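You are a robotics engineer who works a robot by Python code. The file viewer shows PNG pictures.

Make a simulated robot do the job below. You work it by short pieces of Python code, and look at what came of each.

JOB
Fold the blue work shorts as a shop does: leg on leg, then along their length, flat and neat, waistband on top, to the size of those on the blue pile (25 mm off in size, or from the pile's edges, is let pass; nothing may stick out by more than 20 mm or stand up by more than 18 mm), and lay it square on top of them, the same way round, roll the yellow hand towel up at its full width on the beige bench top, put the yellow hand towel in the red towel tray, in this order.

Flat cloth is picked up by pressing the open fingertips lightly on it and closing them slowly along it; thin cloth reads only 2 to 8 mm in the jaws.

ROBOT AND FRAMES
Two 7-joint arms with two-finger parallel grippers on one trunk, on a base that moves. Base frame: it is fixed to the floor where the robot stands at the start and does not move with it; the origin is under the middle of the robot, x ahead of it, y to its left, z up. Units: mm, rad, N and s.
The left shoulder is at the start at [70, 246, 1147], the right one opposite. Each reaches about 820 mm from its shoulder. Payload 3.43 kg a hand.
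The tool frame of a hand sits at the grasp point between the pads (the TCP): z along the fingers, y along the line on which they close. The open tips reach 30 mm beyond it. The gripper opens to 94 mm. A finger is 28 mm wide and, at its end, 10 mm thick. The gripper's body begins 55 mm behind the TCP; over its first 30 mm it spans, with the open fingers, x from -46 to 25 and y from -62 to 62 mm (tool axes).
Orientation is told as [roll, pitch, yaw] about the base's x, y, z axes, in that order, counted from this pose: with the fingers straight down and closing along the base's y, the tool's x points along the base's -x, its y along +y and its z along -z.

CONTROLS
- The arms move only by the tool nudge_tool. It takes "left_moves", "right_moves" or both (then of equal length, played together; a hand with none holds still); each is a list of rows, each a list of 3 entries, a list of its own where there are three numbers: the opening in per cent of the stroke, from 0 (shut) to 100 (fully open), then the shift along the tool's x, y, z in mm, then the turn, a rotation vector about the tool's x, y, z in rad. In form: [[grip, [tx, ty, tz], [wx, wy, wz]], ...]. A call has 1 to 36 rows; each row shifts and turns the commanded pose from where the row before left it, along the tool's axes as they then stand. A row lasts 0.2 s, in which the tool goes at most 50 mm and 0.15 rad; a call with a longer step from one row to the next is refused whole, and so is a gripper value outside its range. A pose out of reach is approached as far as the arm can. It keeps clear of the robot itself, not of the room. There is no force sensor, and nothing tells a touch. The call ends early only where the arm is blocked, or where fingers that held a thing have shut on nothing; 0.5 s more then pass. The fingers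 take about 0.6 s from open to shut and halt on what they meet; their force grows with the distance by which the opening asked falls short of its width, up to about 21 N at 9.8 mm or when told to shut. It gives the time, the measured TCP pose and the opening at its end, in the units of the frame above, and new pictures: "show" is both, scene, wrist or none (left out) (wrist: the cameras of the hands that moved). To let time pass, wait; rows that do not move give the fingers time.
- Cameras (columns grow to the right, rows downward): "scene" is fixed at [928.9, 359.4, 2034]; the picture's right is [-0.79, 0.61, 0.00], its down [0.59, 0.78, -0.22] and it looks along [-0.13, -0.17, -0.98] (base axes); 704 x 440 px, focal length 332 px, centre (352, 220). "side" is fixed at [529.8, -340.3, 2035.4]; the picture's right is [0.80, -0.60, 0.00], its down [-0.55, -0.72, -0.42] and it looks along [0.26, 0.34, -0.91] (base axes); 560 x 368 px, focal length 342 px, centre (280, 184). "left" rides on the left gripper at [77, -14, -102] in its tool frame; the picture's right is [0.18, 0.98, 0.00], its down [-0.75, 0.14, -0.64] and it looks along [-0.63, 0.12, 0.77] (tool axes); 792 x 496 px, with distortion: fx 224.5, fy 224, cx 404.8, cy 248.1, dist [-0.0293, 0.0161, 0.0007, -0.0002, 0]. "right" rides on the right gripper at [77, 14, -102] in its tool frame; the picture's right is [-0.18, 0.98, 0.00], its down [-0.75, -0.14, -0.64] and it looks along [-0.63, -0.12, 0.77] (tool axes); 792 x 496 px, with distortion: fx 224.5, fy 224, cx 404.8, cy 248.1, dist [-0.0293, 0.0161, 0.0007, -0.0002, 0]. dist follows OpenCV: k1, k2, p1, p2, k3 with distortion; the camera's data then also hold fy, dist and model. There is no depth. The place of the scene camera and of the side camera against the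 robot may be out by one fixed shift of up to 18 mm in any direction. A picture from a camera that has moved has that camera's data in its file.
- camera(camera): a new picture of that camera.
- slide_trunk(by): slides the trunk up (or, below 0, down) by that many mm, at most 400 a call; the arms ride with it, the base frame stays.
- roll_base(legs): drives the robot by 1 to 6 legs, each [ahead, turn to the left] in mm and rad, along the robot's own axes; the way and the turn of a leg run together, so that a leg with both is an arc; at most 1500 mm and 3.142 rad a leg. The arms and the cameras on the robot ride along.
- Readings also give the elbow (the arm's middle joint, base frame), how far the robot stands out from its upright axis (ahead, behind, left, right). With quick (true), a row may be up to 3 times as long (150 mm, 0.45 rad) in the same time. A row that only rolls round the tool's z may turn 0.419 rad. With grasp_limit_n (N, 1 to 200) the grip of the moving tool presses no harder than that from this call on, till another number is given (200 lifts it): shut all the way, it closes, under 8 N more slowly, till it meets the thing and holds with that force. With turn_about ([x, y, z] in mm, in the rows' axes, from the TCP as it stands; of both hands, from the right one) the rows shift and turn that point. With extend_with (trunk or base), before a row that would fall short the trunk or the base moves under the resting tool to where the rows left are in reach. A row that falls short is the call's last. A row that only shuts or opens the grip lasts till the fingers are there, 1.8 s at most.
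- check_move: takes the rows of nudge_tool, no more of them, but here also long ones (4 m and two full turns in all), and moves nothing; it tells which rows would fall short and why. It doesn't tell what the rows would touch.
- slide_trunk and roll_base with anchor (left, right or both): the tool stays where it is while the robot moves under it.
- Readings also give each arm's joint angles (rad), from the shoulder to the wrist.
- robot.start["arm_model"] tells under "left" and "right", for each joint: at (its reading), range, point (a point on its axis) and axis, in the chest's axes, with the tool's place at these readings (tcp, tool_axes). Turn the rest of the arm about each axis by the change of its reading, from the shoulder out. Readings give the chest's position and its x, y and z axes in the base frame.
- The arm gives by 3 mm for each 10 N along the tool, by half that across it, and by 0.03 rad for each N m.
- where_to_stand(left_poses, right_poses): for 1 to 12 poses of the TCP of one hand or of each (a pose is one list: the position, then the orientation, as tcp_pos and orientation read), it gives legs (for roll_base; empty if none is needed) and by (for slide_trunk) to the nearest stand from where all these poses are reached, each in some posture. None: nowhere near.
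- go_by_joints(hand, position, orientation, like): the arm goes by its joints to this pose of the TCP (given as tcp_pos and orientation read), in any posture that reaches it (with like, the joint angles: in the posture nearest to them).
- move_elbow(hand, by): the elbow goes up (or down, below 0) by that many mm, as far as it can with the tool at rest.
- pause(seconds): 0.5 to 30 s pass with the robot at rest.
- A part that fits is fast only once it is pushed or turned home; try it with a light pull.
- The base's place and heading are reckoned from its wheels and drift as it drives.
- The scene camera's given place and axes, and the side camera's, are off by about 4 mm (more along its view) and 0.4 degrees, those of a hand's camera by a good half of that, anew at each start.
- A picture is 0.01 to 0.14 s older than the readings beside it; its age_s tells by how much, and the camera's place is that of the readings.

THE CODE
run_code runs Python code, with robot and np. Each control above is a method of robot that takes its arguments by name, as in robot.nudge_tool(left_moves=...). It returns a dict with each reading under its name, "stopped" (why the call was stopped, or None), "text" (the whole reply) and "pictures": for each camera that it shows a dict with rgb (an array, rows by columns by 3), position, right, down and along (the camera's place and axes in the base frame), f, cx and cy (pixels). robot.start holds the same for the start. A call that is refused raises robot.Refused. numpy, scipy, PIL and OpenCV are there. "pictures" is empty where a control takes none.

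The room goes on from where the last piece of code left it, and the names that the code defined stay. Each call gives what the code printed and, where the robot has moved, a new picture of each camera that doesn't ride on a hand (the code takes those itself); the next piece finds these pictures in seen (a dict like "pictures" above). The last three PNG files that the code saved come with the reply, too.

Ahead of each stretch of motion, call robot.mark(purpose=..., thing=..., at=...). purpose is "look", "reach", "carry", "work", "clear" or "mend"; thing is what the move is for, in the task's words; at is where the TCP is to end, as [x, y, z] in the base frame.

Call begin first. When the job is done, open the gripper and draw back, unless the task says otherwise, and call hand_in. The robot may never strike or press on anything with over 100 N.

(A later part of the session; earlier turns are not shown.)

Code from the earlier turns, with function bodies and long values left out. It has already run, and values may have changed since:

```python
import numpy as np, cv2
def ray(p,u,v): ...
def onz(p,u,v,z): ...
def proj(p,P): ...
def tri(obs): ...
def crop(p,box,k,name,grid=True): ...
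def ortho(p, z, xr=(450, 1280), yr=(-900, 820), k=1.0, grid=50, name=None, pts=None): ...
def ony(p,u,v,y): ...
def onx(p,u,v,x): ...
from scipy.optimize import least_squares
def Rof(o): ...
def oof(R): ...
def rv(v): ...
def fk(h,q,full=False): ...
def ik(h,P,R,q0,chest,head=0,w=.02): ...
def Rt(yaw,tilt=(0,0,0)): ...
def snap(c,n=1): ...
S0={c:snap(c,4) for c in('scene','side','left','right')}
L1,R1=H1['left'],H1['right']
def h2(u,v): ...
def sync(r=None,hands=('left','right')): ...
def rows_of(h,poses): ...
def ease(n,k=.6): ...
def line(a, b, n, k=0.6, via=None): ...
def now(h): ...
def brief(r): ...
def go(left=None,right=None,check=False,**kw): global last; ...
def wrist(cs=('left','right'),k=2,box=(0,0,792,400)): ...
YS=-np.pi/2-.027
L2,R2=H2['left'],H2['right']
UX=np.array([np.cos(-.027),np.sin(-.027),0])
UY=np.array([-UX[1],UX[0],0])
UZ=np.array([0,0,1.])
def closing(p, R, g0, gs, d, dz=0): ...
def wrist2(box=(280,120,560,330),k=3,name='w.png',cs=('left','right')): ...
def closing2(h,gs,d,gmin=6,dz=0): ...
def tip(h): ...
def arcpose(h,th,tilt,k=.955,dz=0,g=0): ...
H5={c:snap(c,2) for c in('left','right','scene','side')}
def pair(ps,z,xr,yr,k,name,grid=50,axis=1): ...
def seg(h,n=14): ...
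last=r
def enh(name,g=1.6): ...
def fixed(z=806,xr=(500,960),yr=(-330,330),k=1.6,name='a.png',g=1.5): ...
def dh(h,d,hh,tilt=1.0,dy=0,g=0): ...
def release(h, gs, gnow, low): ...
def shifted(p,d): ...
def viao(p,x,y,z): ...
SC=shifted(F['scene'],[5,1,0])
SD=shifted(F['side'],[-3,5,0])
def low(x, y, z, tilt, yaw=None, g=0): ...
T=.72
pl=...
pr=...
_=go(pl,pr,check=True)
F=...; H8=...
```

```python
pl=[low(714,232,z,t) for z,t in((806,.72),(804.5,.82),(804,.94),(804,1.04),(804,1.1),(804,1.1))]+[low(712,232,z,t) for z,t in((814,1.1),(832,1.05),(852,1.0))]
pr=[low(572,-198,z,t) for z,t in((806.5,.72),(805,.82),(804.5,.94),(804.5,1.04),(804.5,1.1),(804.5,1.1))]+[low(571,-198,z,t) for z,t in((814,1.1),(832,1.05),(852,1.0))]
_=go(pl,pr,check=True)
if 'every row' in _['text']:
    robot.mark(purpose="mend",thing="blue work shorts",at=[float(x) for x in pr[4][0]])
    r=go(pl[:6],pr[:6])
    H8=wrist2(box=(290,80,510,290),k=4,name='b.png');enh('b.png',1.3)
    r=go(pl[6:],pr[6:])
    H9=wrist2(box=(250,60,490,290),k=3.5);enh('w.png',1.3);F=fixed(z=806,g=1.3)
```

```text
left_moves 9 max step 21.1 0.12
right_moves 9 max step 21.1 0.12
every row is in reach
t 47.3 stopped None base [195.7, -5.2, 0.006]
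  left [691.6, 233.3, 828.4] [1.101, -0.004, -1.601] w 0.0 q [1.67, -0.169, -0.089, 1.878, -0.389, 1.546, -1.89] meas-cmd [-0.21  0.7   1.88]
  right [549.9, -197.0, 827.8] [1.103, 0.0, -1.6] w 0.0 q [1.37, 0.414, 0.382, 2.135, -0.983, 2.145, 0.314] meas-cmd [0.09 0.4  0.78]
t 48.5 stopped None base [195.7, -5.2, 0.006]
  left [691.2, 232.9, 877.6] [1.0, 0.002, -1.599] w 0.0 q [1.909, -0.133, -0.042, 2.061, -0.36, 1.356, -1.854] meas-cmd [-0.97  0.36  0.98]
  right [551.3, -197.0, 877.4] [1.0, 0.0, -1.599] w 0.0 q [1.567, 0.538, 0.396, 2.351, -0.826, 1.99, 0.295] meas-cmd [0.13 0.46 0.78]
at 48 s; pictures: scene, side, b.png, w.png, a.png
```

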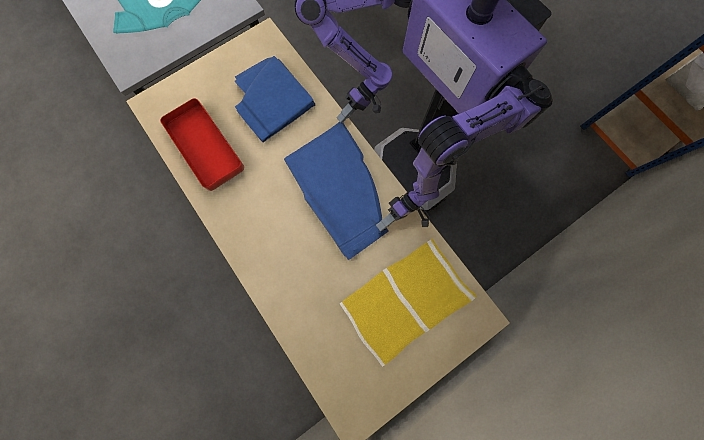

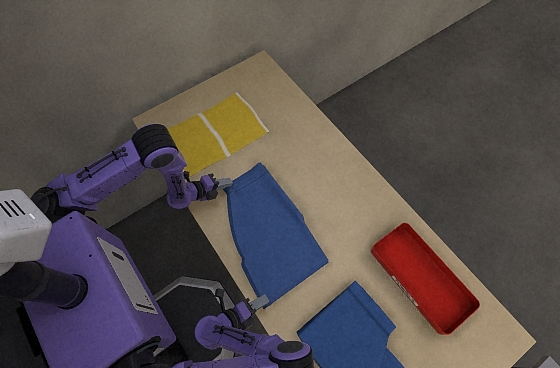

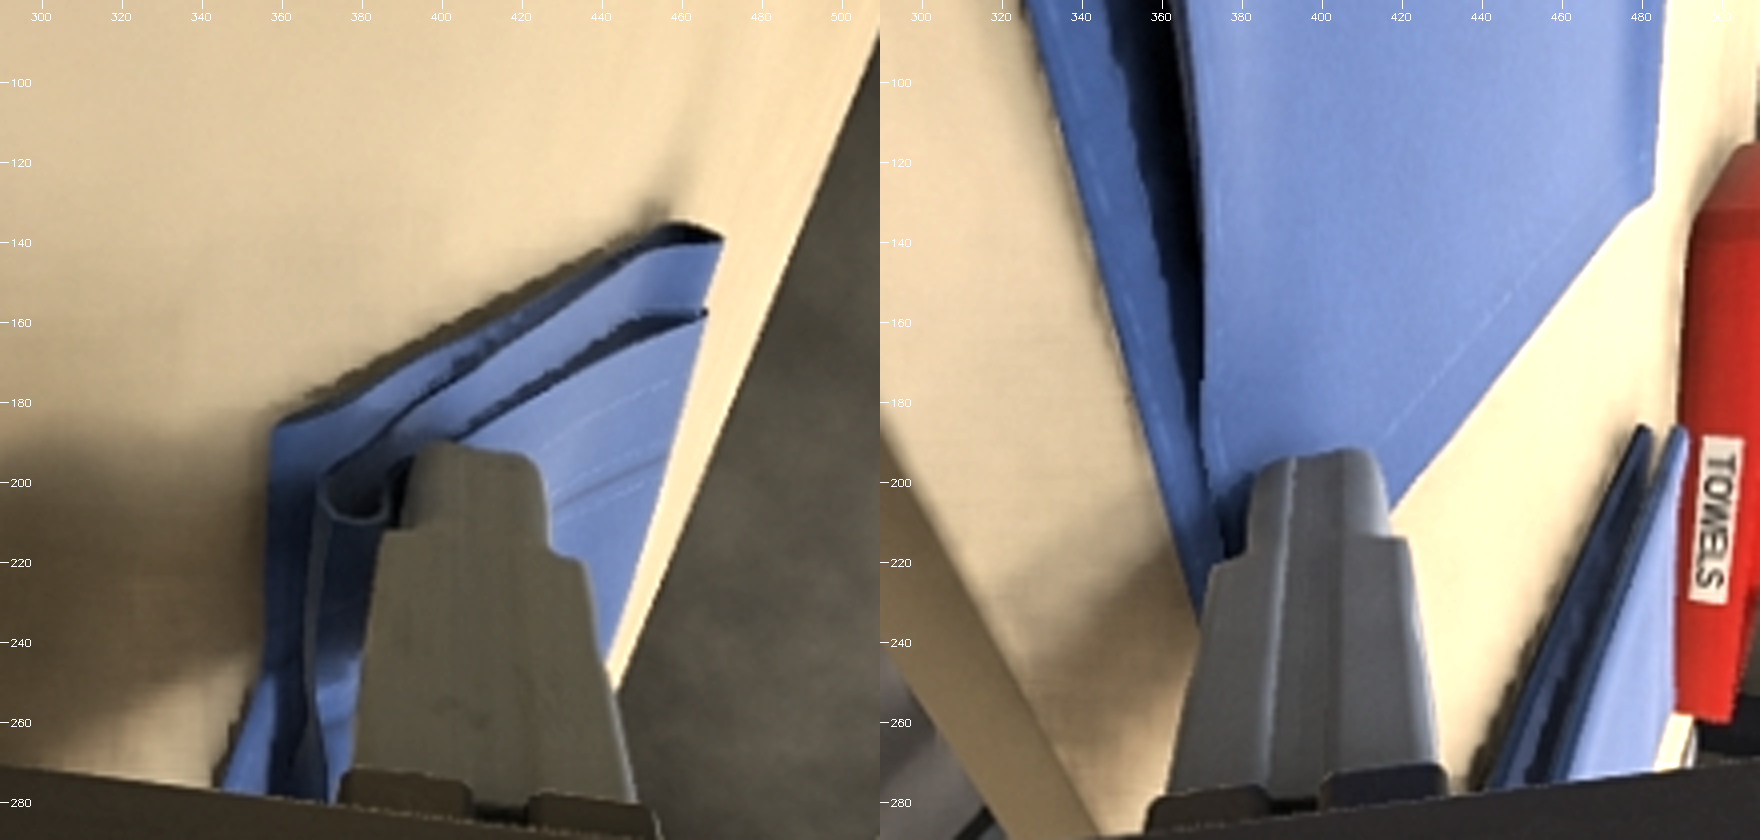

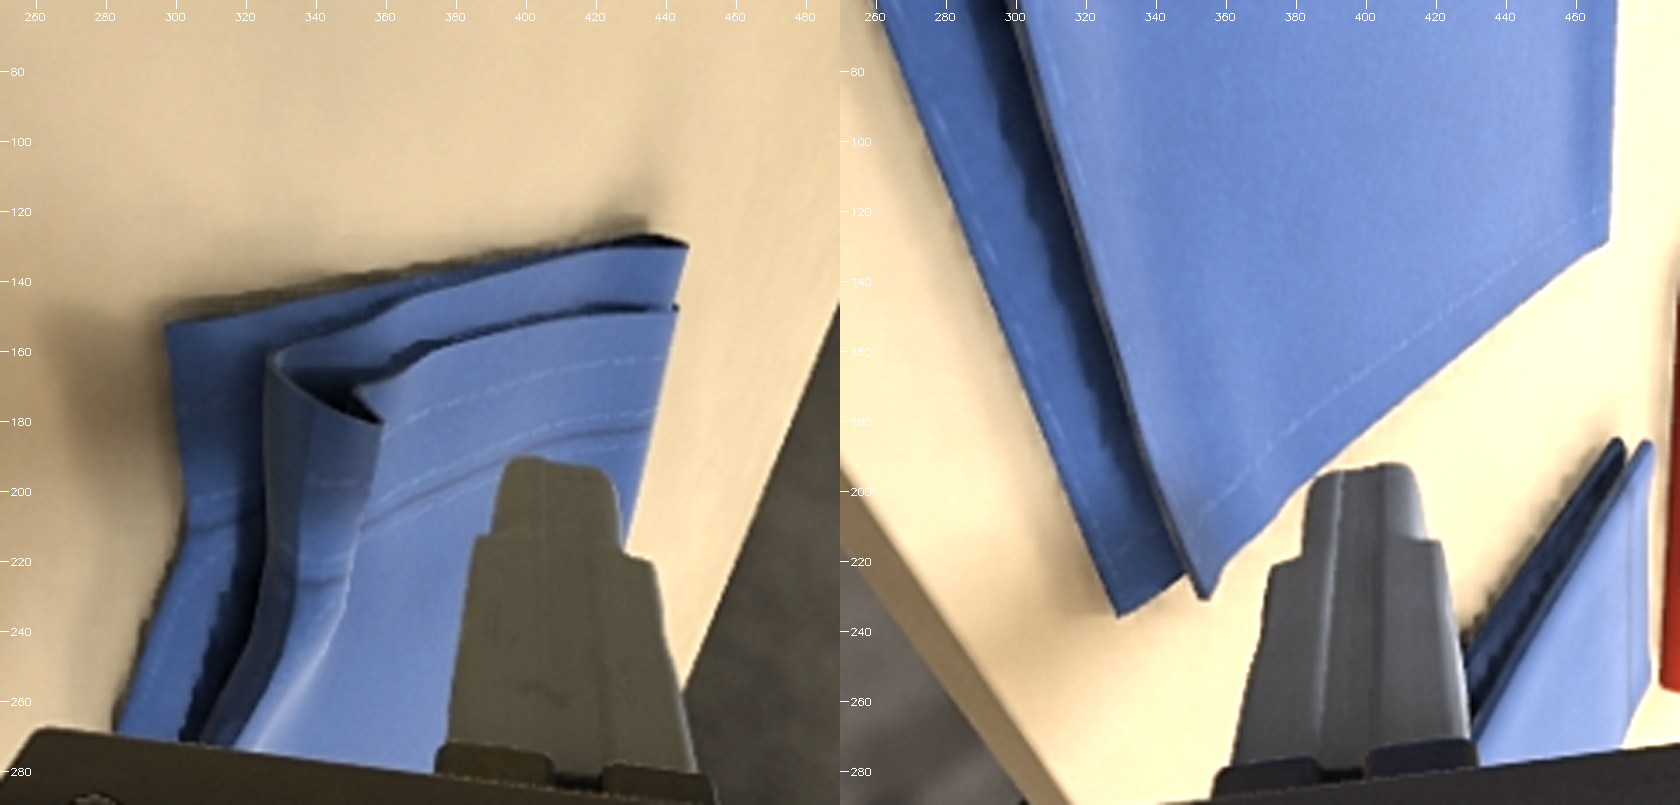

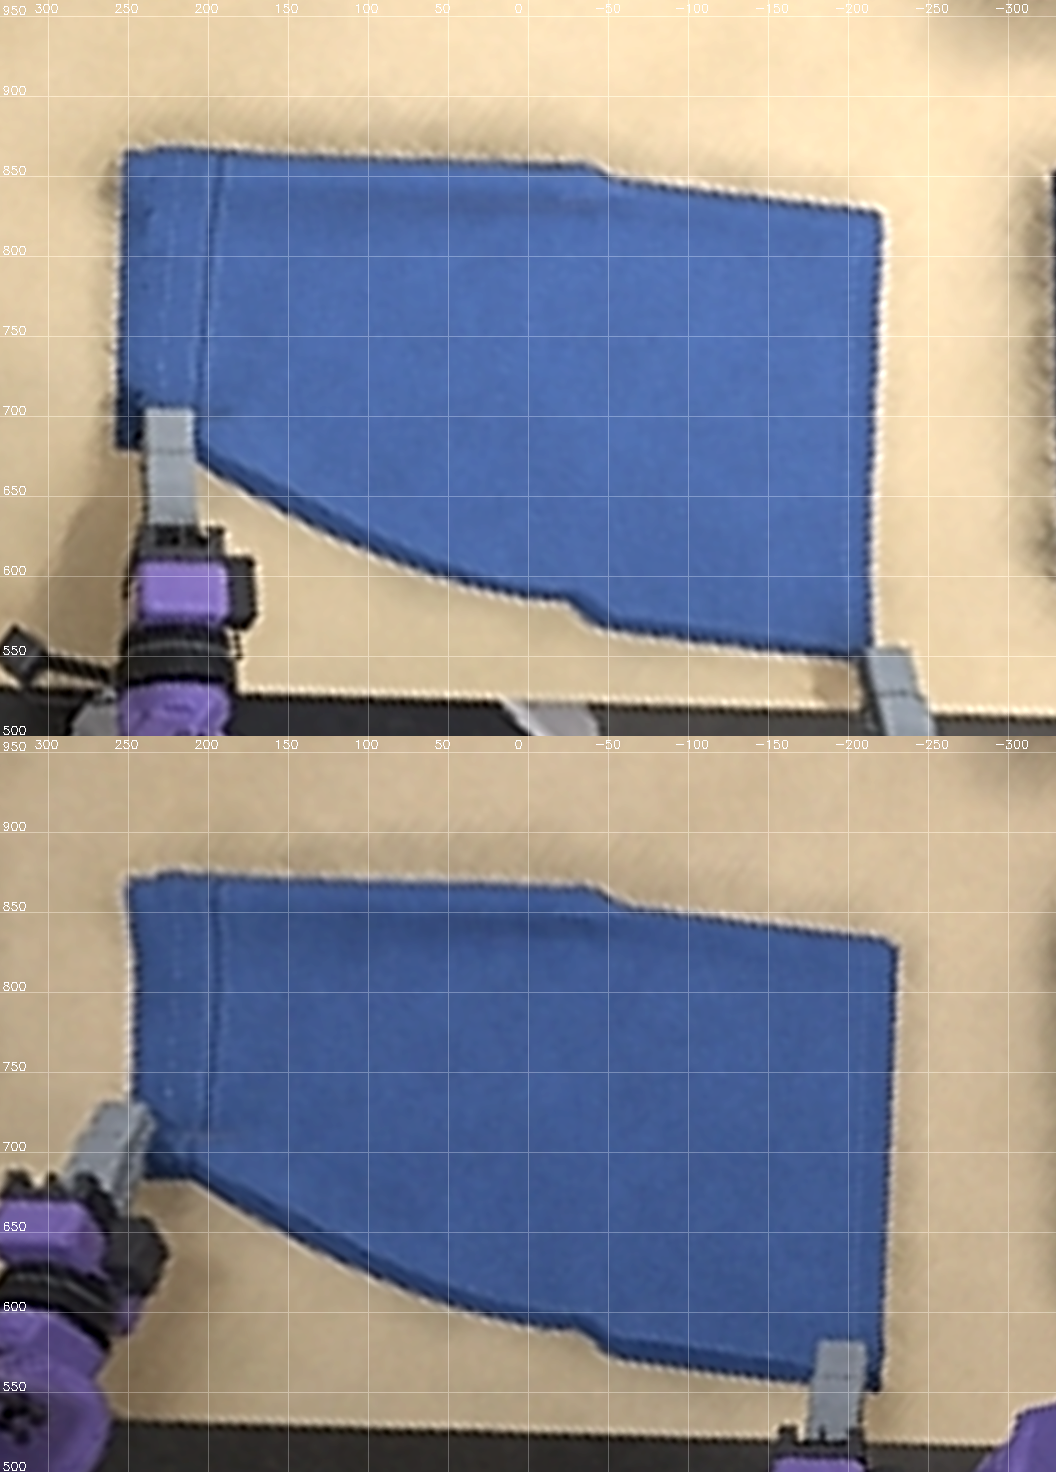

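```python
# align the fixed cameras to the hand-camera frame with features of the untouched start scene
sc0,sd0=S0['scene'],S0['side']
crop(sc0,(225,45,325,150),9,'a.png');enh('a.png',1.6)
crop(sd0,(285,272,415,368),8,'b.png');enh('b.png',1.8)
crop(H5['right'],(120,225,360,385),5,'c.png');enh('c.png',1.4)
```

```text
at 48 s; pictures: a.png, b.png, c.png
```

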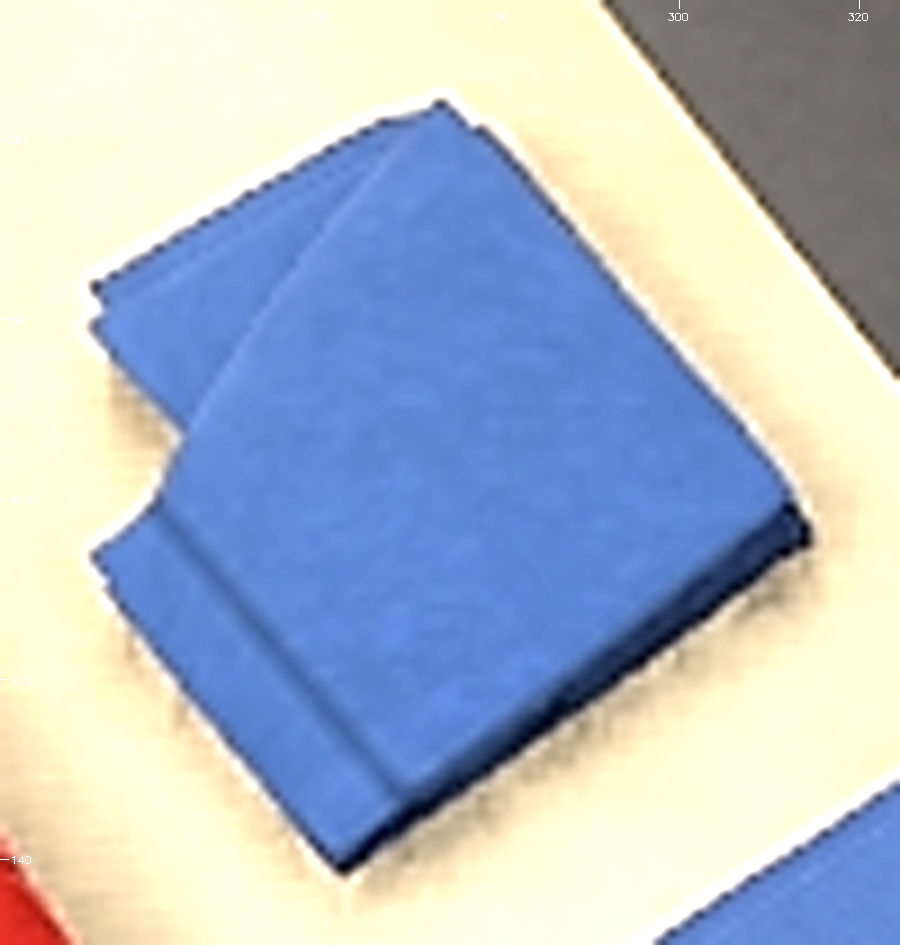

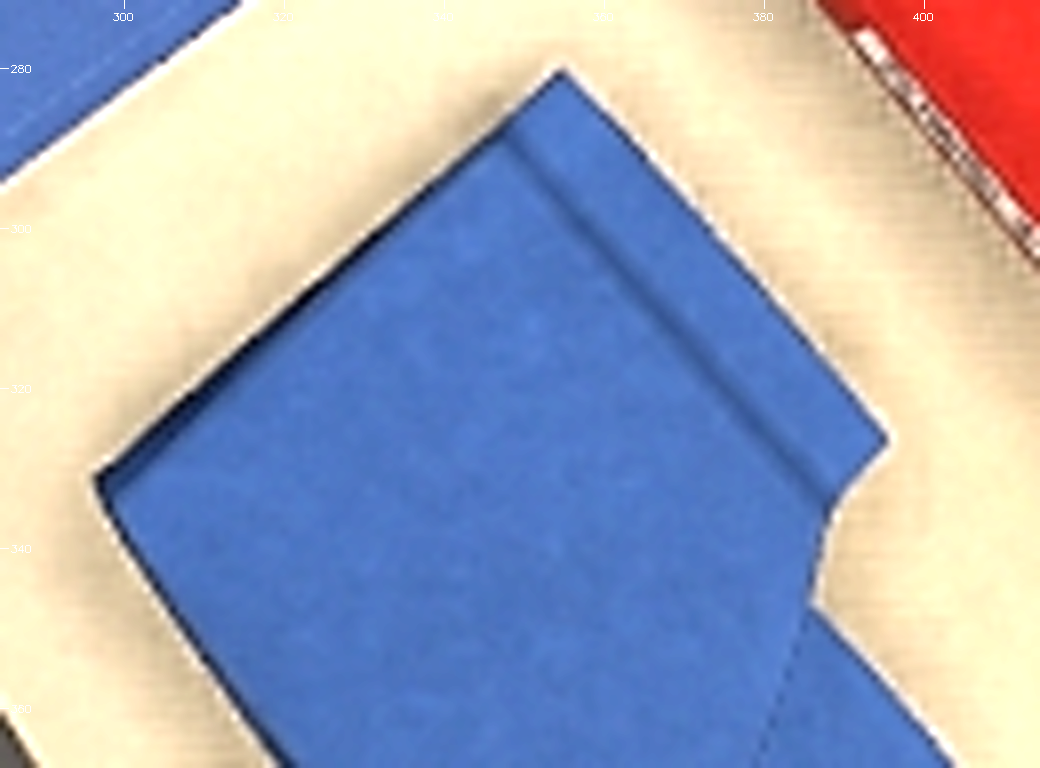

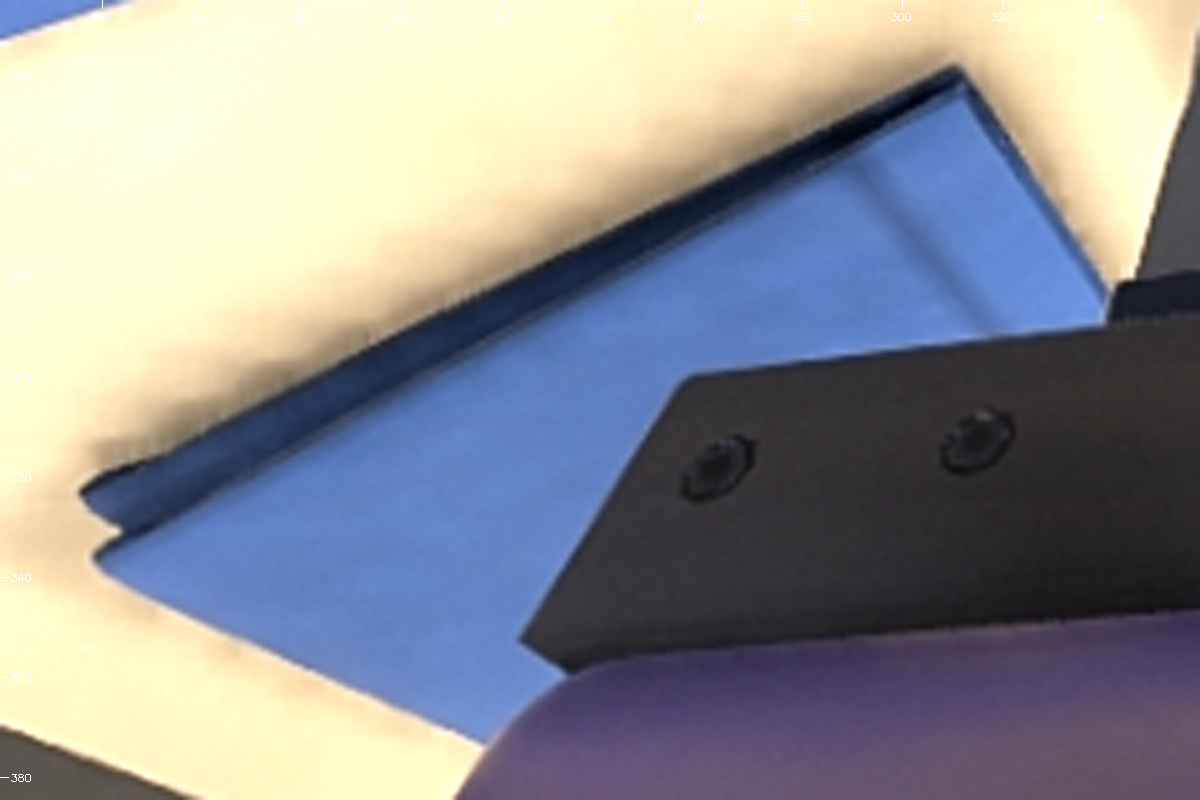

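```python
Wp=np.array([(880,212,802),(875,-39,801.5),(905.4,-227.7,800),(836.2,-225.6,800),(1185.5,-237.3,802),(1077.5,249.5,808),(684,260,803),(551.5,-215,803),(997,363,798),(1001,627,798)])
o_sc=[(873,210),(866,-39),(895,-227),(827,-226),(1178,-239),(1071,244),(677,256),(546,-221),(987,357),(996,618)]
o_sd=[(882,208),(874,-44),(902,-233),(834,-232),(1187,-242),(1080,247),(687,254),(552,-223),(995,353),(1003,617)]
def adj(p,x):
    q=dict(p);R=rv(x[3:]/1000);q['position']=np.array(p['position'])+x[:3]
    for k in('right','down','along'): q[k]=R@np.array(p[k])
    return q
CAL={}
for n,p,o in(('scene',sc0,o_sc),('side',sd0,o_sd)):
    uv=proj(p,np.c_[np.array(o,float),np.full(len(o),797.)])
    f=lambda x:np.r_[(proj(adj(p,x),Wp)-uv).ravel()/.5,x[:3]/11,x[3:]/7]
    r_=least_squares(f,np.zeros(6));CAL[n]=r_.x;print(n,r_.x,np.abs(r_.fun[:-6]*.5).max())
scW,sdW=adj(sc0,CAL['scene']),adj(sd0,CAL['side'])
def px(box,k,x,y): return box[0]+x/k-.5,box[1]+y/k-.5
A=lambda x,y:(scW,*px((225,45),9,x,y));B=lambda x,y:(sdW,*px((285,272),8,x,y));C=lambda x,y:(shifted(H5['right'],[2,-.5,0]),*px((120,225),5,x,y))
print('top waist/centre',tri([A(335,852),B(562,72),C(962,98),(R1,*h2(533,322))]))
print('top waist/outer',tri([A(90,555),B(890,438),(R1,*h2(358,366))]))
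print('band/outer',tri([A(160,497),B(830,510),(R1,*h2(318,326))]))
print('band/centre',tri([A(403,797),B(505,130),C(850,162)]))
print('fold/centre top',tri([A(788,497),B(108,503),C(95,557),(R2,*px((0,230),5,45,703))]))
print('fold/centre low',tri([A(814,538),B(93,478),C(79,492),(R2,*px((0,230),5,78,612))]))
print('hem outer top',tri([A(90,325),(R1,*h2(186,313))]),'low',tri([A(90,285),(R1,*h2(149,300))]))
print('hem/hip cross',tri([A(183,432),B(812,603),(R1,*h2(256,294))]))
print('fold outer',onz(*A(485,127),828),onz(*A(440,100),810))
```

```text
scene [ 2.32  2.1  12.57  2.24 -3.86  2.15] 0.8756227699057604
side [2.43 5.01 6.34 0.14 1.79 1.7 ] 0.6578343416227881
top waist/centre (array([ 859.47, -331.94,  825.69]), [1.6, 2.0, 3.2, 4.2])
top waist/outer (array([ 866.76, -521.78,  820.41]), [1.4, 0.9, 0.9])
band/outer (array([ 827.61, -526.12,  820.59]), [3.6, 1.1, 3.1])
band/centre (array([ 821.11, -334.55,  824.59]), [1.4, 0.6, 0.8])
fold/centre top (array([ 596.59, -348.73,  824.89]), [2.3, 2.7, 2.4, 1.1])
fold/centre low (array([ 596.4 , -336.16,  807.94]), [0.9, 0.5, 2.1, 1.3])
hem outer top (array([ 802.74, -621.49,  818.46]), [1.8, 1.8]) low (array([ 790.73, -642.42,  814.63]), [1.6, 1.6])
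hem/hip cross (array([ 798.58, -546.83,  822.38]), [0.9, 0.6, 1.5])
fold outer [ 598.64 -590.62  828.  ] [ 602.39 -629.73  810.  ]
at 48 s; pictures: none, as the robot has not moved
```

```python
def P6(tp,R): return [float(x) for x in np.r_[np.array(tp)-30*R[:,2],oof(R)]]
def Rx_(t,yaw=-.027): return rv(t*UX)@Rof([0,0,yaw])   # t>0: fingers point toward +y
print(Rx_(.5)[:,2])
def wts(**k):
    r=robot.where_to_stand(**k);return r['text'].replace('\n',' ')
for yawA in (-.027,np.pi-.027):
    Aposes=[P6((770,232,803),Rx_(0,yawA)),P6((765,0,1020),Rx_(.5,yawA)),P6((760,-232,830),Rx_(.9,yawA)),P6((760,-300,850),Rx_(.9,yawA))]
    print('A left',wts(left_poses=Aposes),'| A right',wts(right_poses=Aposes))
    for yb in (-.027,np.pi-.027):
        Bl=[P6((830,-35,805),Rx_(-.25,yb)),P6((830,-45,808),Rx_(-.65,yb))];Br=[P6((635,-30,805),Rx_(-.25)),P6((635,-40,808),Rx_(-.65))]
        print('  B',wts(left_poses=Bl,right_poses=Br),'| A left+B',wts(left_poses=Aposes+Bl,right_poses=Br),'| A right+B',wts(left_poses=Bl,right_poses=Aposes+Br))
```

```text
[ 0.01  0.48 -0.88]
A left legs: [[0.0, -1.03], [437.3, 0.0], [0.0, 1.03]] by: 0.0 | A right legs: [[0.0, 0.588], [270.4, 0.0], [0.0, -0.588]] by: -100.0
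  B legs: [[150.0, 0.0]] by: -100.0 | A left+B legs: None by: None | A right+B legs: [[0.0, 0.464], [335.4, 0.0], [0.0, -0.726]] by: 0.0
  B legs: [[150.0, 0.0]] by: -100.0 | A left+B legs: None by: None | A right+B legs: [[0.0, 0.464], [335.4, 0.0], [0.0, -0.726]] by: 0.0
A left legs: [[0.0, -1.03], [437.3, 0.0], [0.0, 1.03]] by: 0.0 | A right legs: [[0.0, 0.588], [270.4, 0.0], [0.0, -0.588]] by: -100.0
  B legs: [[150.0, 0.0]] by: -100.0 | A left+B legs: None by: None | A right+B legs: [[0.0, 0.464], [335.4, 0.0], [0.0, -0.726]] by: 0.0
  B legs: [[150.0, 0.0]] by: -100.0 | A left+B legs: None by: None | A right+B legs: [[0.0, 0.464], [335.4, 0.0], [0.0, -0.726]] by: 0.0
at 48 s; pictures: scene, side
```

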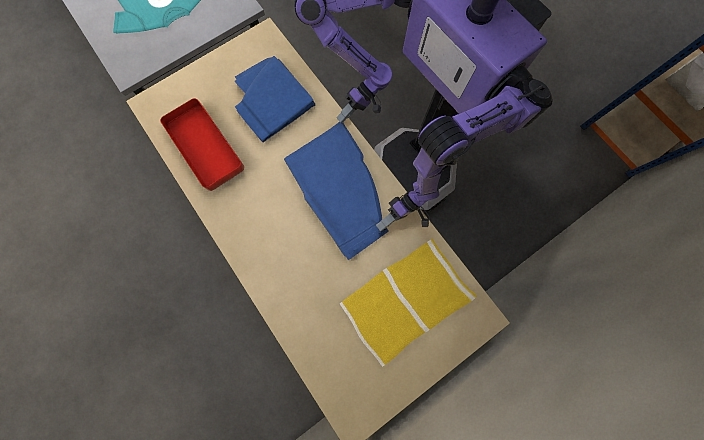

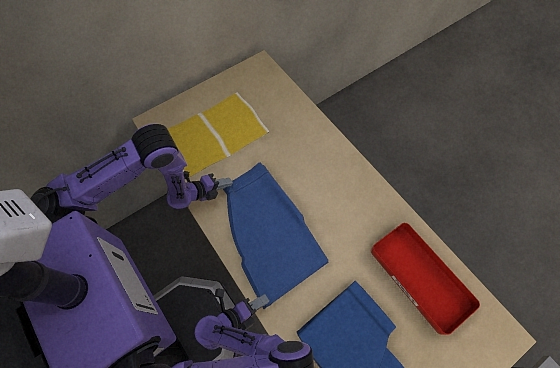

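```python
def simpath(h,q,poses,chest,head,n=5,pr=True):
    out=[];p,R=fk(h,q);Rc=rv([0,0,head]);cur=(Rc@p+chest,Rc@R,0)
    for tp,R in poses:
        tgt=(np.array(tp)-30*R[:,2],R,0);worst=0
        for P,Q,_ in line(cur,tgt,n,k=0):
            q,e,er=ik(h,P,Q,q,chest,head);worst=max(worst,e+100*er)
        cur=tgt
        if pr: print('   ',h,np.array(tp),q,'err',round(worst,1),'elbow',Rc@fk(h,q,True)[2][3]+chest)
    return q
qR=np.array(last['right_joint angles']);qL=np.array(last['left_joint angles'])
for bx,by,hd,tz in((400,-5,0,1147),(370,15,.25,1147),(370,15,.25,1247),(350,25,.35,1197)):
    print(bx,by,hd,tz);ch=np.array([bx,by,tz],float)
    q=simpath('right',qR,[((770,232,803),Rx_(0)),((765,0,1020),Rx_(.5)),((760,-232,820),Rx_(1.0)),((760,-310,850),Rx_(1.0)),((635,-30,805),Rx_(-.25)),((635,-40,808),Rx_(-.65))],ch,hd)
    q=simpath('left',qL,[((830,-35,805),Rx_(-.25)),((830,-45,808),Rx_(-.65))],ch,hd)
```

```text
400 -5 0 1147
    right [770 232 803] [ 1.19 -0.39  1.56  1.07  0.65  1.75 -2.18] err 10.3 elbow [ 707.39 -113.45 1050.84]
    right [ 765    0 1020] [ 1.18  0.64  2.15  2.22  0.96  1.84 -2.21] err 0.0 elbow [ 705.33 -403.16 1068.51]
    right [ 760 -232  820] [ 2.52  1.85  0.15  2.17  1.58  1.03 -2.99] err 34.9 elbow [ 449.02 -530.6  1068.2 ]
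    right [ 760 -310  850] [ 2.08  1.91  0.72  2.16  1.57  1.19 -2.99] err 54.6 elbow [ 412.08 -530.56 1089.31]
    right [635 -30 805] [ 1.61  0.12  1.14  2.17  0.97  1.69 -1.59] err 17.7 elbow [ 760.76 -259.58 1147.41]
    right [635 -40 808] [ 1.65 -0.19  1.05  1.88  1.14  1.97 -1.77] err 0.0 elbow [ 749.86 -172.48 1155.97]
    left [830 -35 805] [ 1.8   0.26  0.96  1.77  1.56  0.88 -2.06] err 0.1 elbow [ 752.12  292.58 1196.52]
    left [830 -45 808] [ 1.59  0.54  1.07  1.84  1.66  0.57 -2.26] err 0.0 elbow [ 731.92  367.78 1138.56]
370 15 0.25 1147
    right [770 232 803] [ 1.62 -0.11  1.15  1.32  1.34  1.38 -1.87] err 0.1 elbow [ 760.38  -79.2  1149.17]
    right [ 765    0 1020] [ 1.98  1.22  1.38  2.38  1.52  1.31 -2.09] err 0.0 elbow [ 678.78 -430.14 1193.41]
    right [ 760 -232  820] [ 1.8   2.12  0.86  2.23  1.57  1.03 -2.99] err 48.6 elbow [ 442.02 -487.6  1098.52]
    right [ 760 -310  850] [ 1.68  2.24  1.11  2.19  1.57  1.19 -2.99] err 69.5 elbow [ 408.57 -481.33 1116.51]
    right [635 -30 805] [ 1.41  0.56  1.23  2.35  0.67  1.93 -1.65] err 32.8 elbow [ 777.83 -270.25 1095.63]
    right [635 -40 808] [ 1.47  0.26  1.13  2.08  0.83  2.2  -1.77] err 0.0 elbow [ 785.82 -182.24 1106.78]
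    left [830 -35 805] [ 1.63 -0.13  1.11  1.29  1.63  1.09 -2.43] err 0.1 elbow [ 667.67  280.59 1151.2 ]
    left [830 -45 808] [ 1.42  0.12  1.28  1.39  1.74  0.84 -2.62] err 0.0 elbow [ 652.52  347.94 1094.49]
370 15 0.25 1247
    right [770 232 803] [ 1.4  -0.19  1.04  1.11  1.3   1.24 -1.88] err 0.1 elbow [ 742.93  -60.45 1186.14]
    right [ 765    0 1020] [ 1.88  1.2   1.14  2.4   1.32  1.05 -1.99] err 0.1 elbow [ 686.57 -426.86 1274.18]
    right [ 760 -232  820] [ 1.97  1.95  0.43  2.05  1.57  0.72 -2.99] err 52.3 elbow [ 491.66 -490.62 1185.37]
    right [ 760 -310  850] [ 1.65  2.04  0.83  2.05  1.57  0.83 -2.99] err 70.5 elbow [ 459.2  -493.26 1218.93]
    right [635 -30 805] [ 1.28  0.48  1.04  2.14  0.58  1.69 -1.56] err 31.3 elbow [ 771.43 -250.57 1155.93]
    right [635 -40 808] [ 1.31  0.17  0.98  1.86  0.77  2.   -1.71] err 0.0 elbow [ 771.32 -162.9  1155.25]
    left [830 -35 805] [ 1.38 -0.2   1.05  1.07  1.54  1.   -2.49] err 0.1 elbow [ 659.75  258.28 1180.05]
    left [830 -45 808] [ 1.18  0.04  1.28  1.14  1.72  0.8  -2.8 ] err 0.0 elbow [ 638.4   319.08 1128.92]
350 25 0.35 1197
    right [770 232 803] [ 1.59  0.01  1.02  1.36  1.38  1.23 -1.8 ] err 0.1 elbow [ 764.31  -60.85 1187.48]
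    right [ 765    0 1020] [ 2.11  1.42  1.08  2.44  1.42  1.24 -2.14] err 0.0 elbow [ 659.14 -424.97 1220.33]
    right [ 760 -232  820] [ 1.72  2.15  0.8   2.14  1.57  0.87 -2.99] err 56.6 elbow [ 460.66 -467.78 1156.26]
    right [ 760 -310  850] [ 1.58  2.26  1.04  2.11  1.57  1.   -2.99] err 76.3 elbow [ 428.73 -463.99 1180.4 ]
    right [635 -30 805] [ 1.32  0.72  1.14  2.32  0.56  1.82 -1.63] err 38.4 elbow [ 770.14 -264.24 1126.  ]
    right [635 -40 808] [ 1.37  0.4   1.07  2.06  0.73  2.12 -1.74] err 0.0 elbow [ 782.48 -173.88 1127.34]
    left [830 -35 805] [ 1.41 -0.38  1.11  0.86  1.6   1.16 -2.68] err 0.1 elbow [ 614.92  243.36 1143.61]
    left [830 -45 808] [ 1.24 -0.15  1.32  0.98  1.74  0.96 -2.9 ] err 0.0 elbow [ 604.19  304.12 1098.94]
at 48 s; pictures: none, as the robot has not moved
```

```python
YB=np.pi-.027
for bx,by,hd,tz in((370,15,.25,1247),(360,15,.2,1147),(350,0,0,1147)):
    print(bx,by,hd,tz);ch=np.array([bx,by,tz],float)
    q=simpath('right',qR,[((770,232,803),Rx_(0,YB)),((765,0,1020),Rx_(.5,YB)),((760,-232,820),Rx_(1.0,YB)),((760,-310,850),Rx_(1.0,YB)),((635,-30,805),Rx_(-.25,YB)),((635,-40,808),Rx_(-.65,YB))],ch,hd,n=8)
    q=simpath('left',qL,[((830,-35,805),Rx_(-.25,YB)),((830,-45,808),Rx_(-.65,YB))],ch,hd,n=8)
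```

```text
370 15 0.25 1247
    right [770 232 803] [ 0.85 -0.11  1.82  1.11  0.22  1.82  0.86] err 0.0 elbow [ 694.9   -92.49 1064.91]
    right [ 765    0 1020] [0.49 0.98 2.56 2.4  0.78 1.73 0.83] err 0.0 elbow [ 656.79 -405.35 1105.45]
    right [ 760 -232  820] [ 0.25  1.57  1.89  1.72  2.76  0.93 -1.1 ] err 0.1 elbow [ 585.93 -482.75 1221.47]
    right [ 760 -310  850] [ 0.24  1.69  1.87  1.61  2.76  1.19 -1.26] err 0.0 elbow [ 577.67 -486.31 1253.87]
    right [635 -30 805] [ 0.53  0.61  1.72  2.14 -0.23  2.36  0.85] err 0.5 elbow [ 662.31 -310.17 1030.05]
    right [635 -40 808] [ 0.84  0.35  1.41  1.86 -0.18  2.74  0.75] err 0.0 elbow [ 717.06 -225.17 1055.75]
    left [830 -35 805] [ 1.61 -0.39  0.66  1.07 -0.51 -0.74 -2.23] err 0.1 elbow [ 661.6   212.28 1234.39]
    left [830 -45 808] [ 1.4  -0.07  0.93  1.14 -0.51 -0.59 -2.66] err 0.0 elbow [ 658.98  296.3  1180.4 ]
360 15 0.2 1147
    right [770 232 803] [ 1.01 -0.14  1.85  1.22  0.23  2.07  0.77] err 0.0 elbow [ 703.19  -96.48 1004.83]
    right [ 765    0 1020] [0.84 0.82 2.56 2.3  0.82 2.07 0.76] err 0.1 elbow [ 687.2  -373.9  1026.18]
    right [ 760 -232  820] [ 0.62  1.75  1.76  1.94  2.56  1.   -0.81] err 0.1 elbow [ 525.77 -498.5  1170.3 ]
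    right [ 760 -310  850] [ 0.63  1.86  1.76  1.81  2.54  1.28 -0.97] err 0.0 elbow [ 506.84 -498.   1195.01]
    right [635 -30 805] [1.   0.58 1.57 2.29 0.18 2.41 1.01] err 13.8 elbow [ 716.91 -301.43 1007.77]
    right [635 -40 808] [1.22 0.3  1.34 2.03 0.27 2.69 0.92] err 0.0 elbow [ 749.41 -217.98 1043.82]
    left [830 -35 805] [ 1.9  -0.26  0.77  1.31 -0.44 -0.81 -2.15] err 0.1 elbow [ 659.77  230.43 1215.09]
    left [830 -45 808] [ 1.68  0.05  0.95  1.4  -0.48 -0.6  -2.5 ] err 0.0 elbow [ 666.27  318.56 1161.01]
350 0 0 1147
    right [770 232 803] [ 1.22 -0.39  1.58  0.94  0.71  1.67  0.86] err 15.1 elbow [ 660.26 -108.45 1058.27]
    right [ 765    0 1020] [1.24 0.63 2.1  2.05 1.02 1.8  0.81] err 0.0 elbow [ 660.09 -397.02 1081.82]
    right [ 760 -232  820] [ 0.27  1.34  2.4   1.83  2.01  1.16 -0.41] err 0.0 elbow [ 464.49 -523.16 1069.46]
    right [ 760 -310  850] [ 0.26  1.49  2.44  1.72  2.14  1.36 -0.63] err 0.0 elbow [ 452.98 -533.06 1110.49]
    right [635 -30 805] [1.08 0.32 1.53 2.08 0.22 2.39 0.88] err 0.1 elbow [ 670.23 -309.6  1012.95]
    right [635 -40 808] [1.29 0.04 1.3  1.8  0.32 2.65 0.78] err 0.0 elbow [ 696.79 -228.64 1059.43]
    left [830 -35 805] [ 1.97  0.02  0.69  1.56 -0.58 -0.68 -2.06] err 0.1 elbow [ 695.41  231.79 1239.86]
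    left [830 -45 808] [ 1.74  0.36  0.89  1.63 -0.63 -0.49 -2.42] err 0.0 elbow [ 697.93  327.69 1175.32]
at 48 s; pictures: none, as the robot has not moved
```

```python
robot.mark(purpose="reach",thing="blue work shorts",at=[770,232,833])
r=robot.roll_base(legs=[[175,.25]]);last=r;sync();brief(r);print(r['chest position'],r['chest axes'])
H10=wrist(k=1.5,box=(0,0,792,330))
```

```text
t 50.4 stopped None base [370.2, 15.6, 0.249]
  left [792.1, 367.8, 876.5] [1.0, 0.002, -1.353] w 0.0 q [1.909, -0.133, -0.042, 2.058, -0.358, 1.354, -1.854] meas-cmd [0. 0. 0.]
  right [760.4, -83.1, 877.2] [0.998, -0.002, -1.353] w 0.0 q [1.569, 0.538, 0.394, 2.351, -0.827, 1.991, 0.293] meas-cmd [0. 0. 0.]
[373.1, 19.0, 1246.6] [[0.9687, 0.2483, -0.0021], [-0.2483, 0.9687, -0.0004], [0.0019, 0.0009, 1.0]]
at 50 s; pictures: scene, side, left.png, right.png
```

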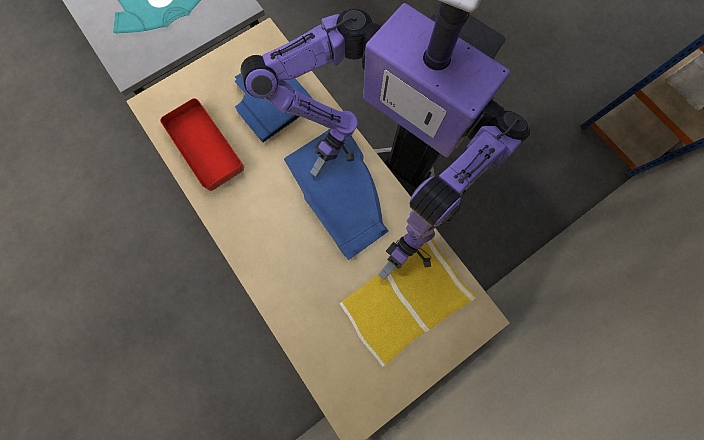

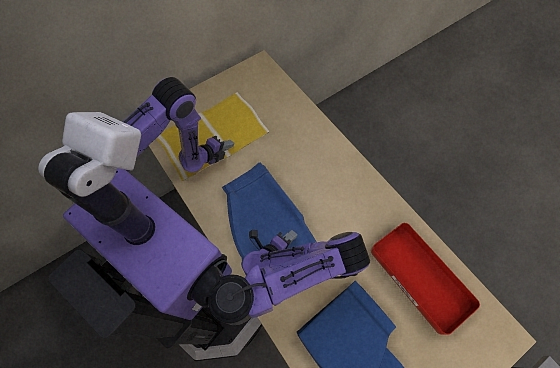

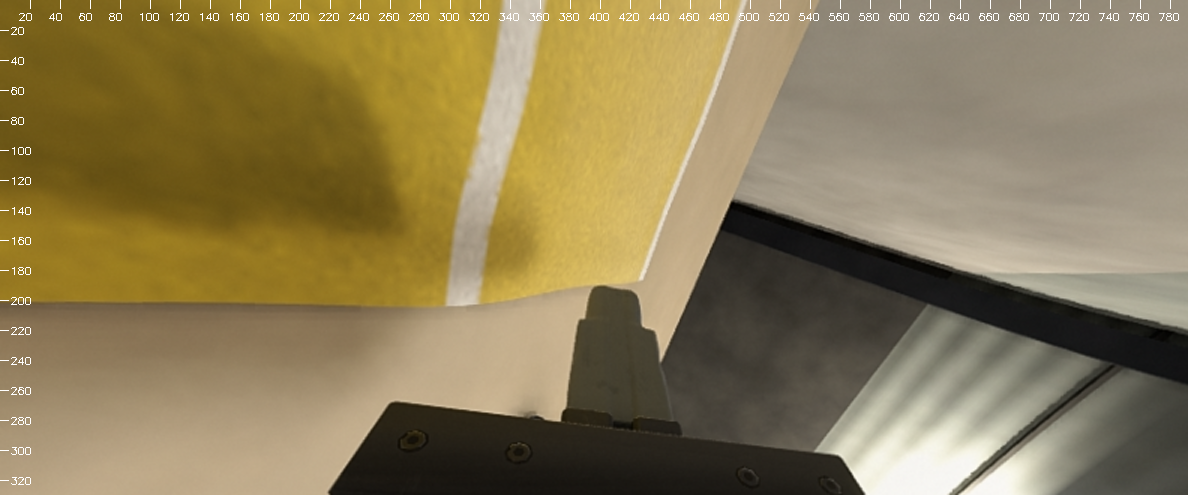

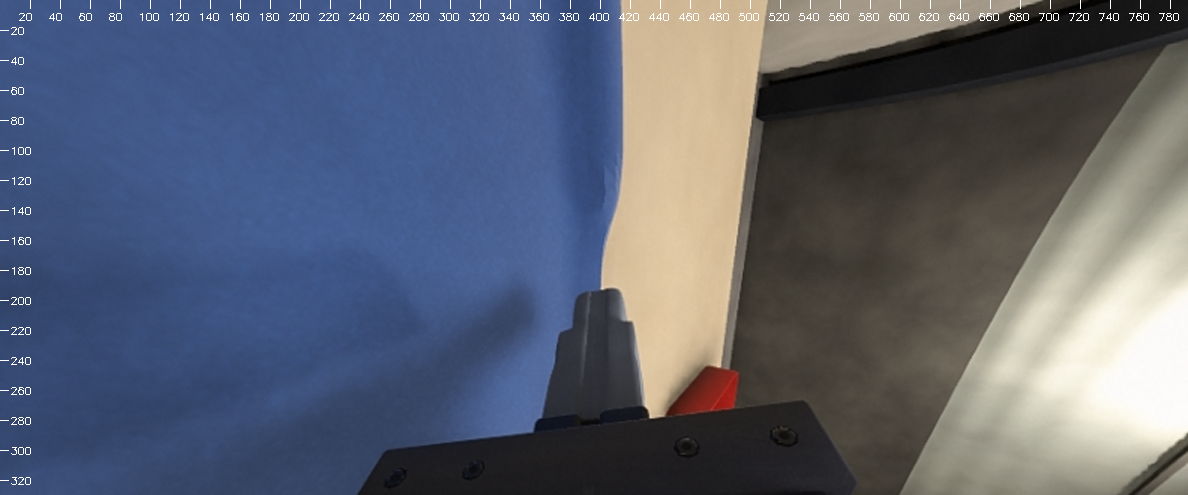

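```python
pr=line(now('right'),([772,240,868],Rx_(-.12,YB),58),20,via=[[770,60,935],[772,235,930]],k=.4)
pl=line(now('left'),([800,455,975],Rt(-2.1,(0,-.25,0)),70),12,k=.5);pl+=[pl[-1]]*8
_=go(pl,pr,check=True)
if 'every row' in _['text']:
    robot.mark(purpose="reach",thing="blue work shorts",at=[772,236,833])
    r=go(pl,pr)
    H11=wrist(box=(0,0,792,400))
```

```text
left_moves 20 max step 14.0 0.11
right_moves 20 max step 25.1 0.12
every row is in reach
t 55.0 stopped None base [370.1, 15.6, 0.249]
  left [798.1, 454.9, 976.3] [0.22, 0.122, -2.089] w 65.5 q [2.381, 0.625, 0.168, 1.852, -0.892, -0.557, -1.672] meas-cmd [-1.9 -0.1  1.3]
  right [770.3, 239.4, 869.0] [0.122, 0.003, 3.119] w 52.8 q [0.916, -0.201, 1.834, 1.045, 0.112, 2.059, 0.744] meas-cmd [-1.7 -0.6  1. ]
at 55 s; pictures: scene, side, left.png, right.png
```

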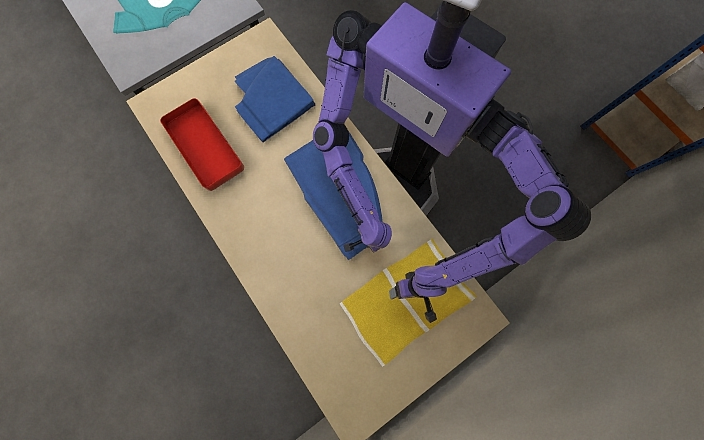

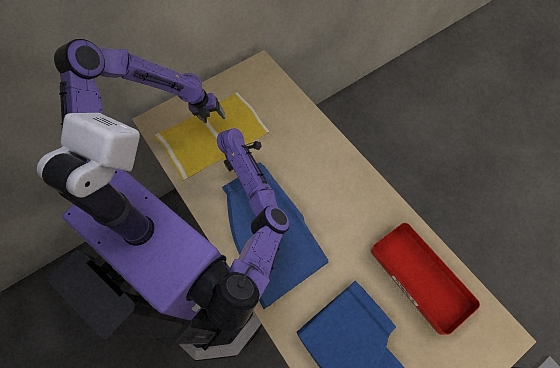

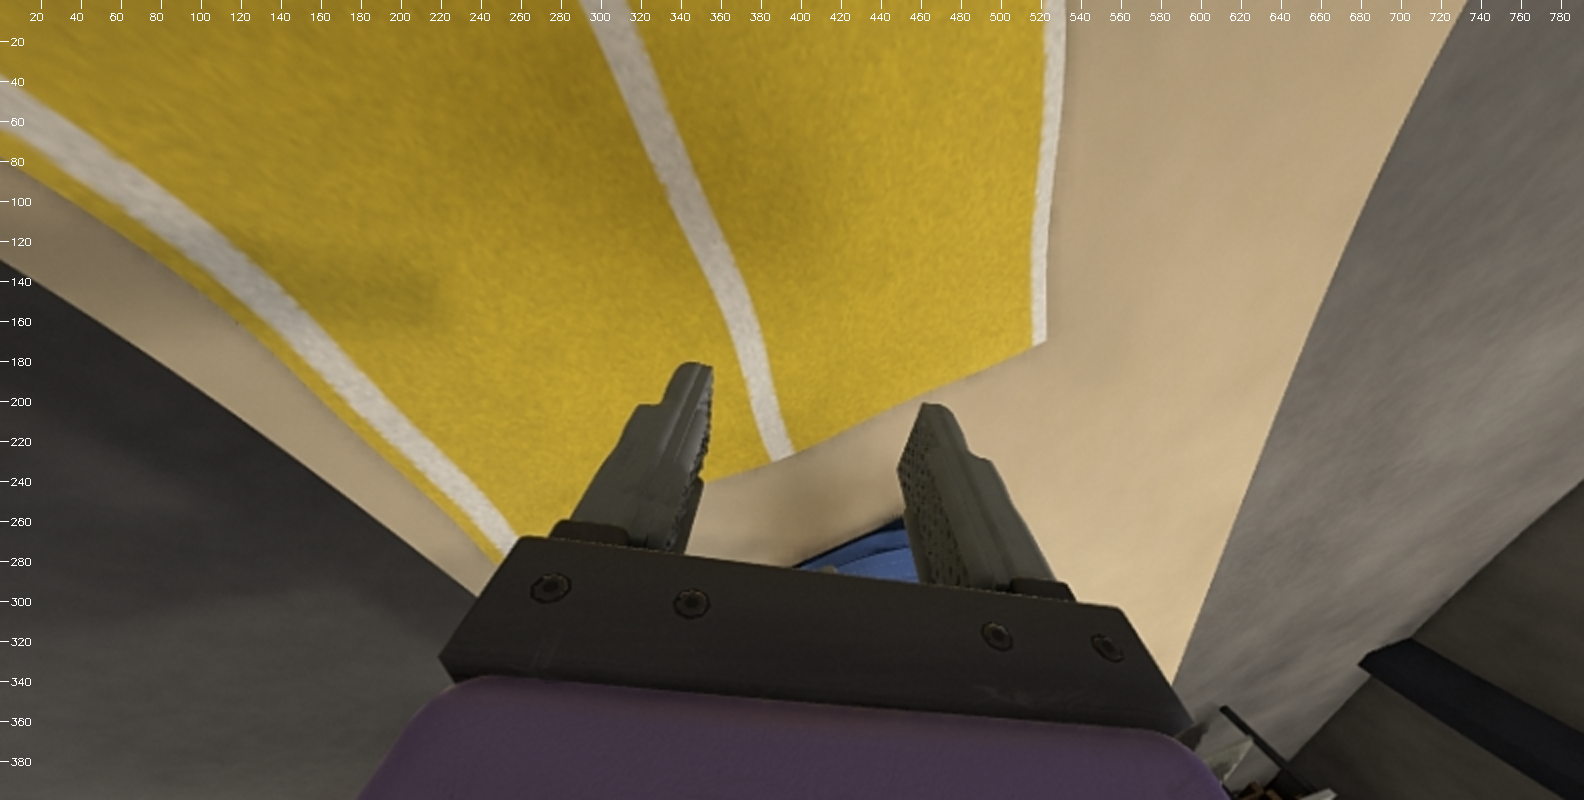

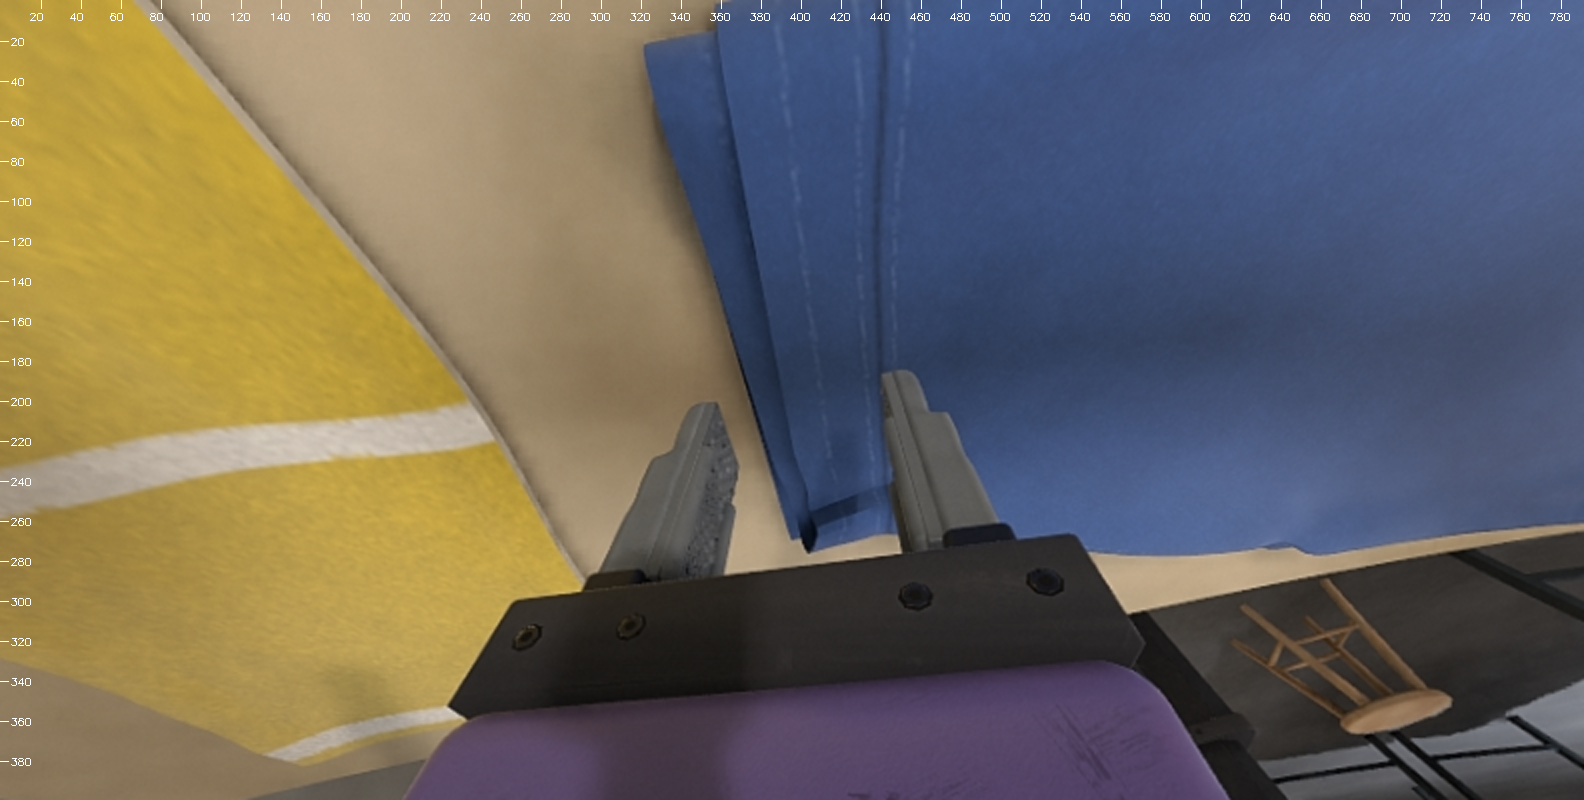

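```python
pair([H11['right']],805,(640,900),(120,400),3.5,'a.png',grid=20);enh('a.png',1.3)
pair([H11['left'],scW],799,(540,1040),(320,660),1.8,'b.png',grid=20)
```

```text
at 55 s; pictures: a.png, b.png
```

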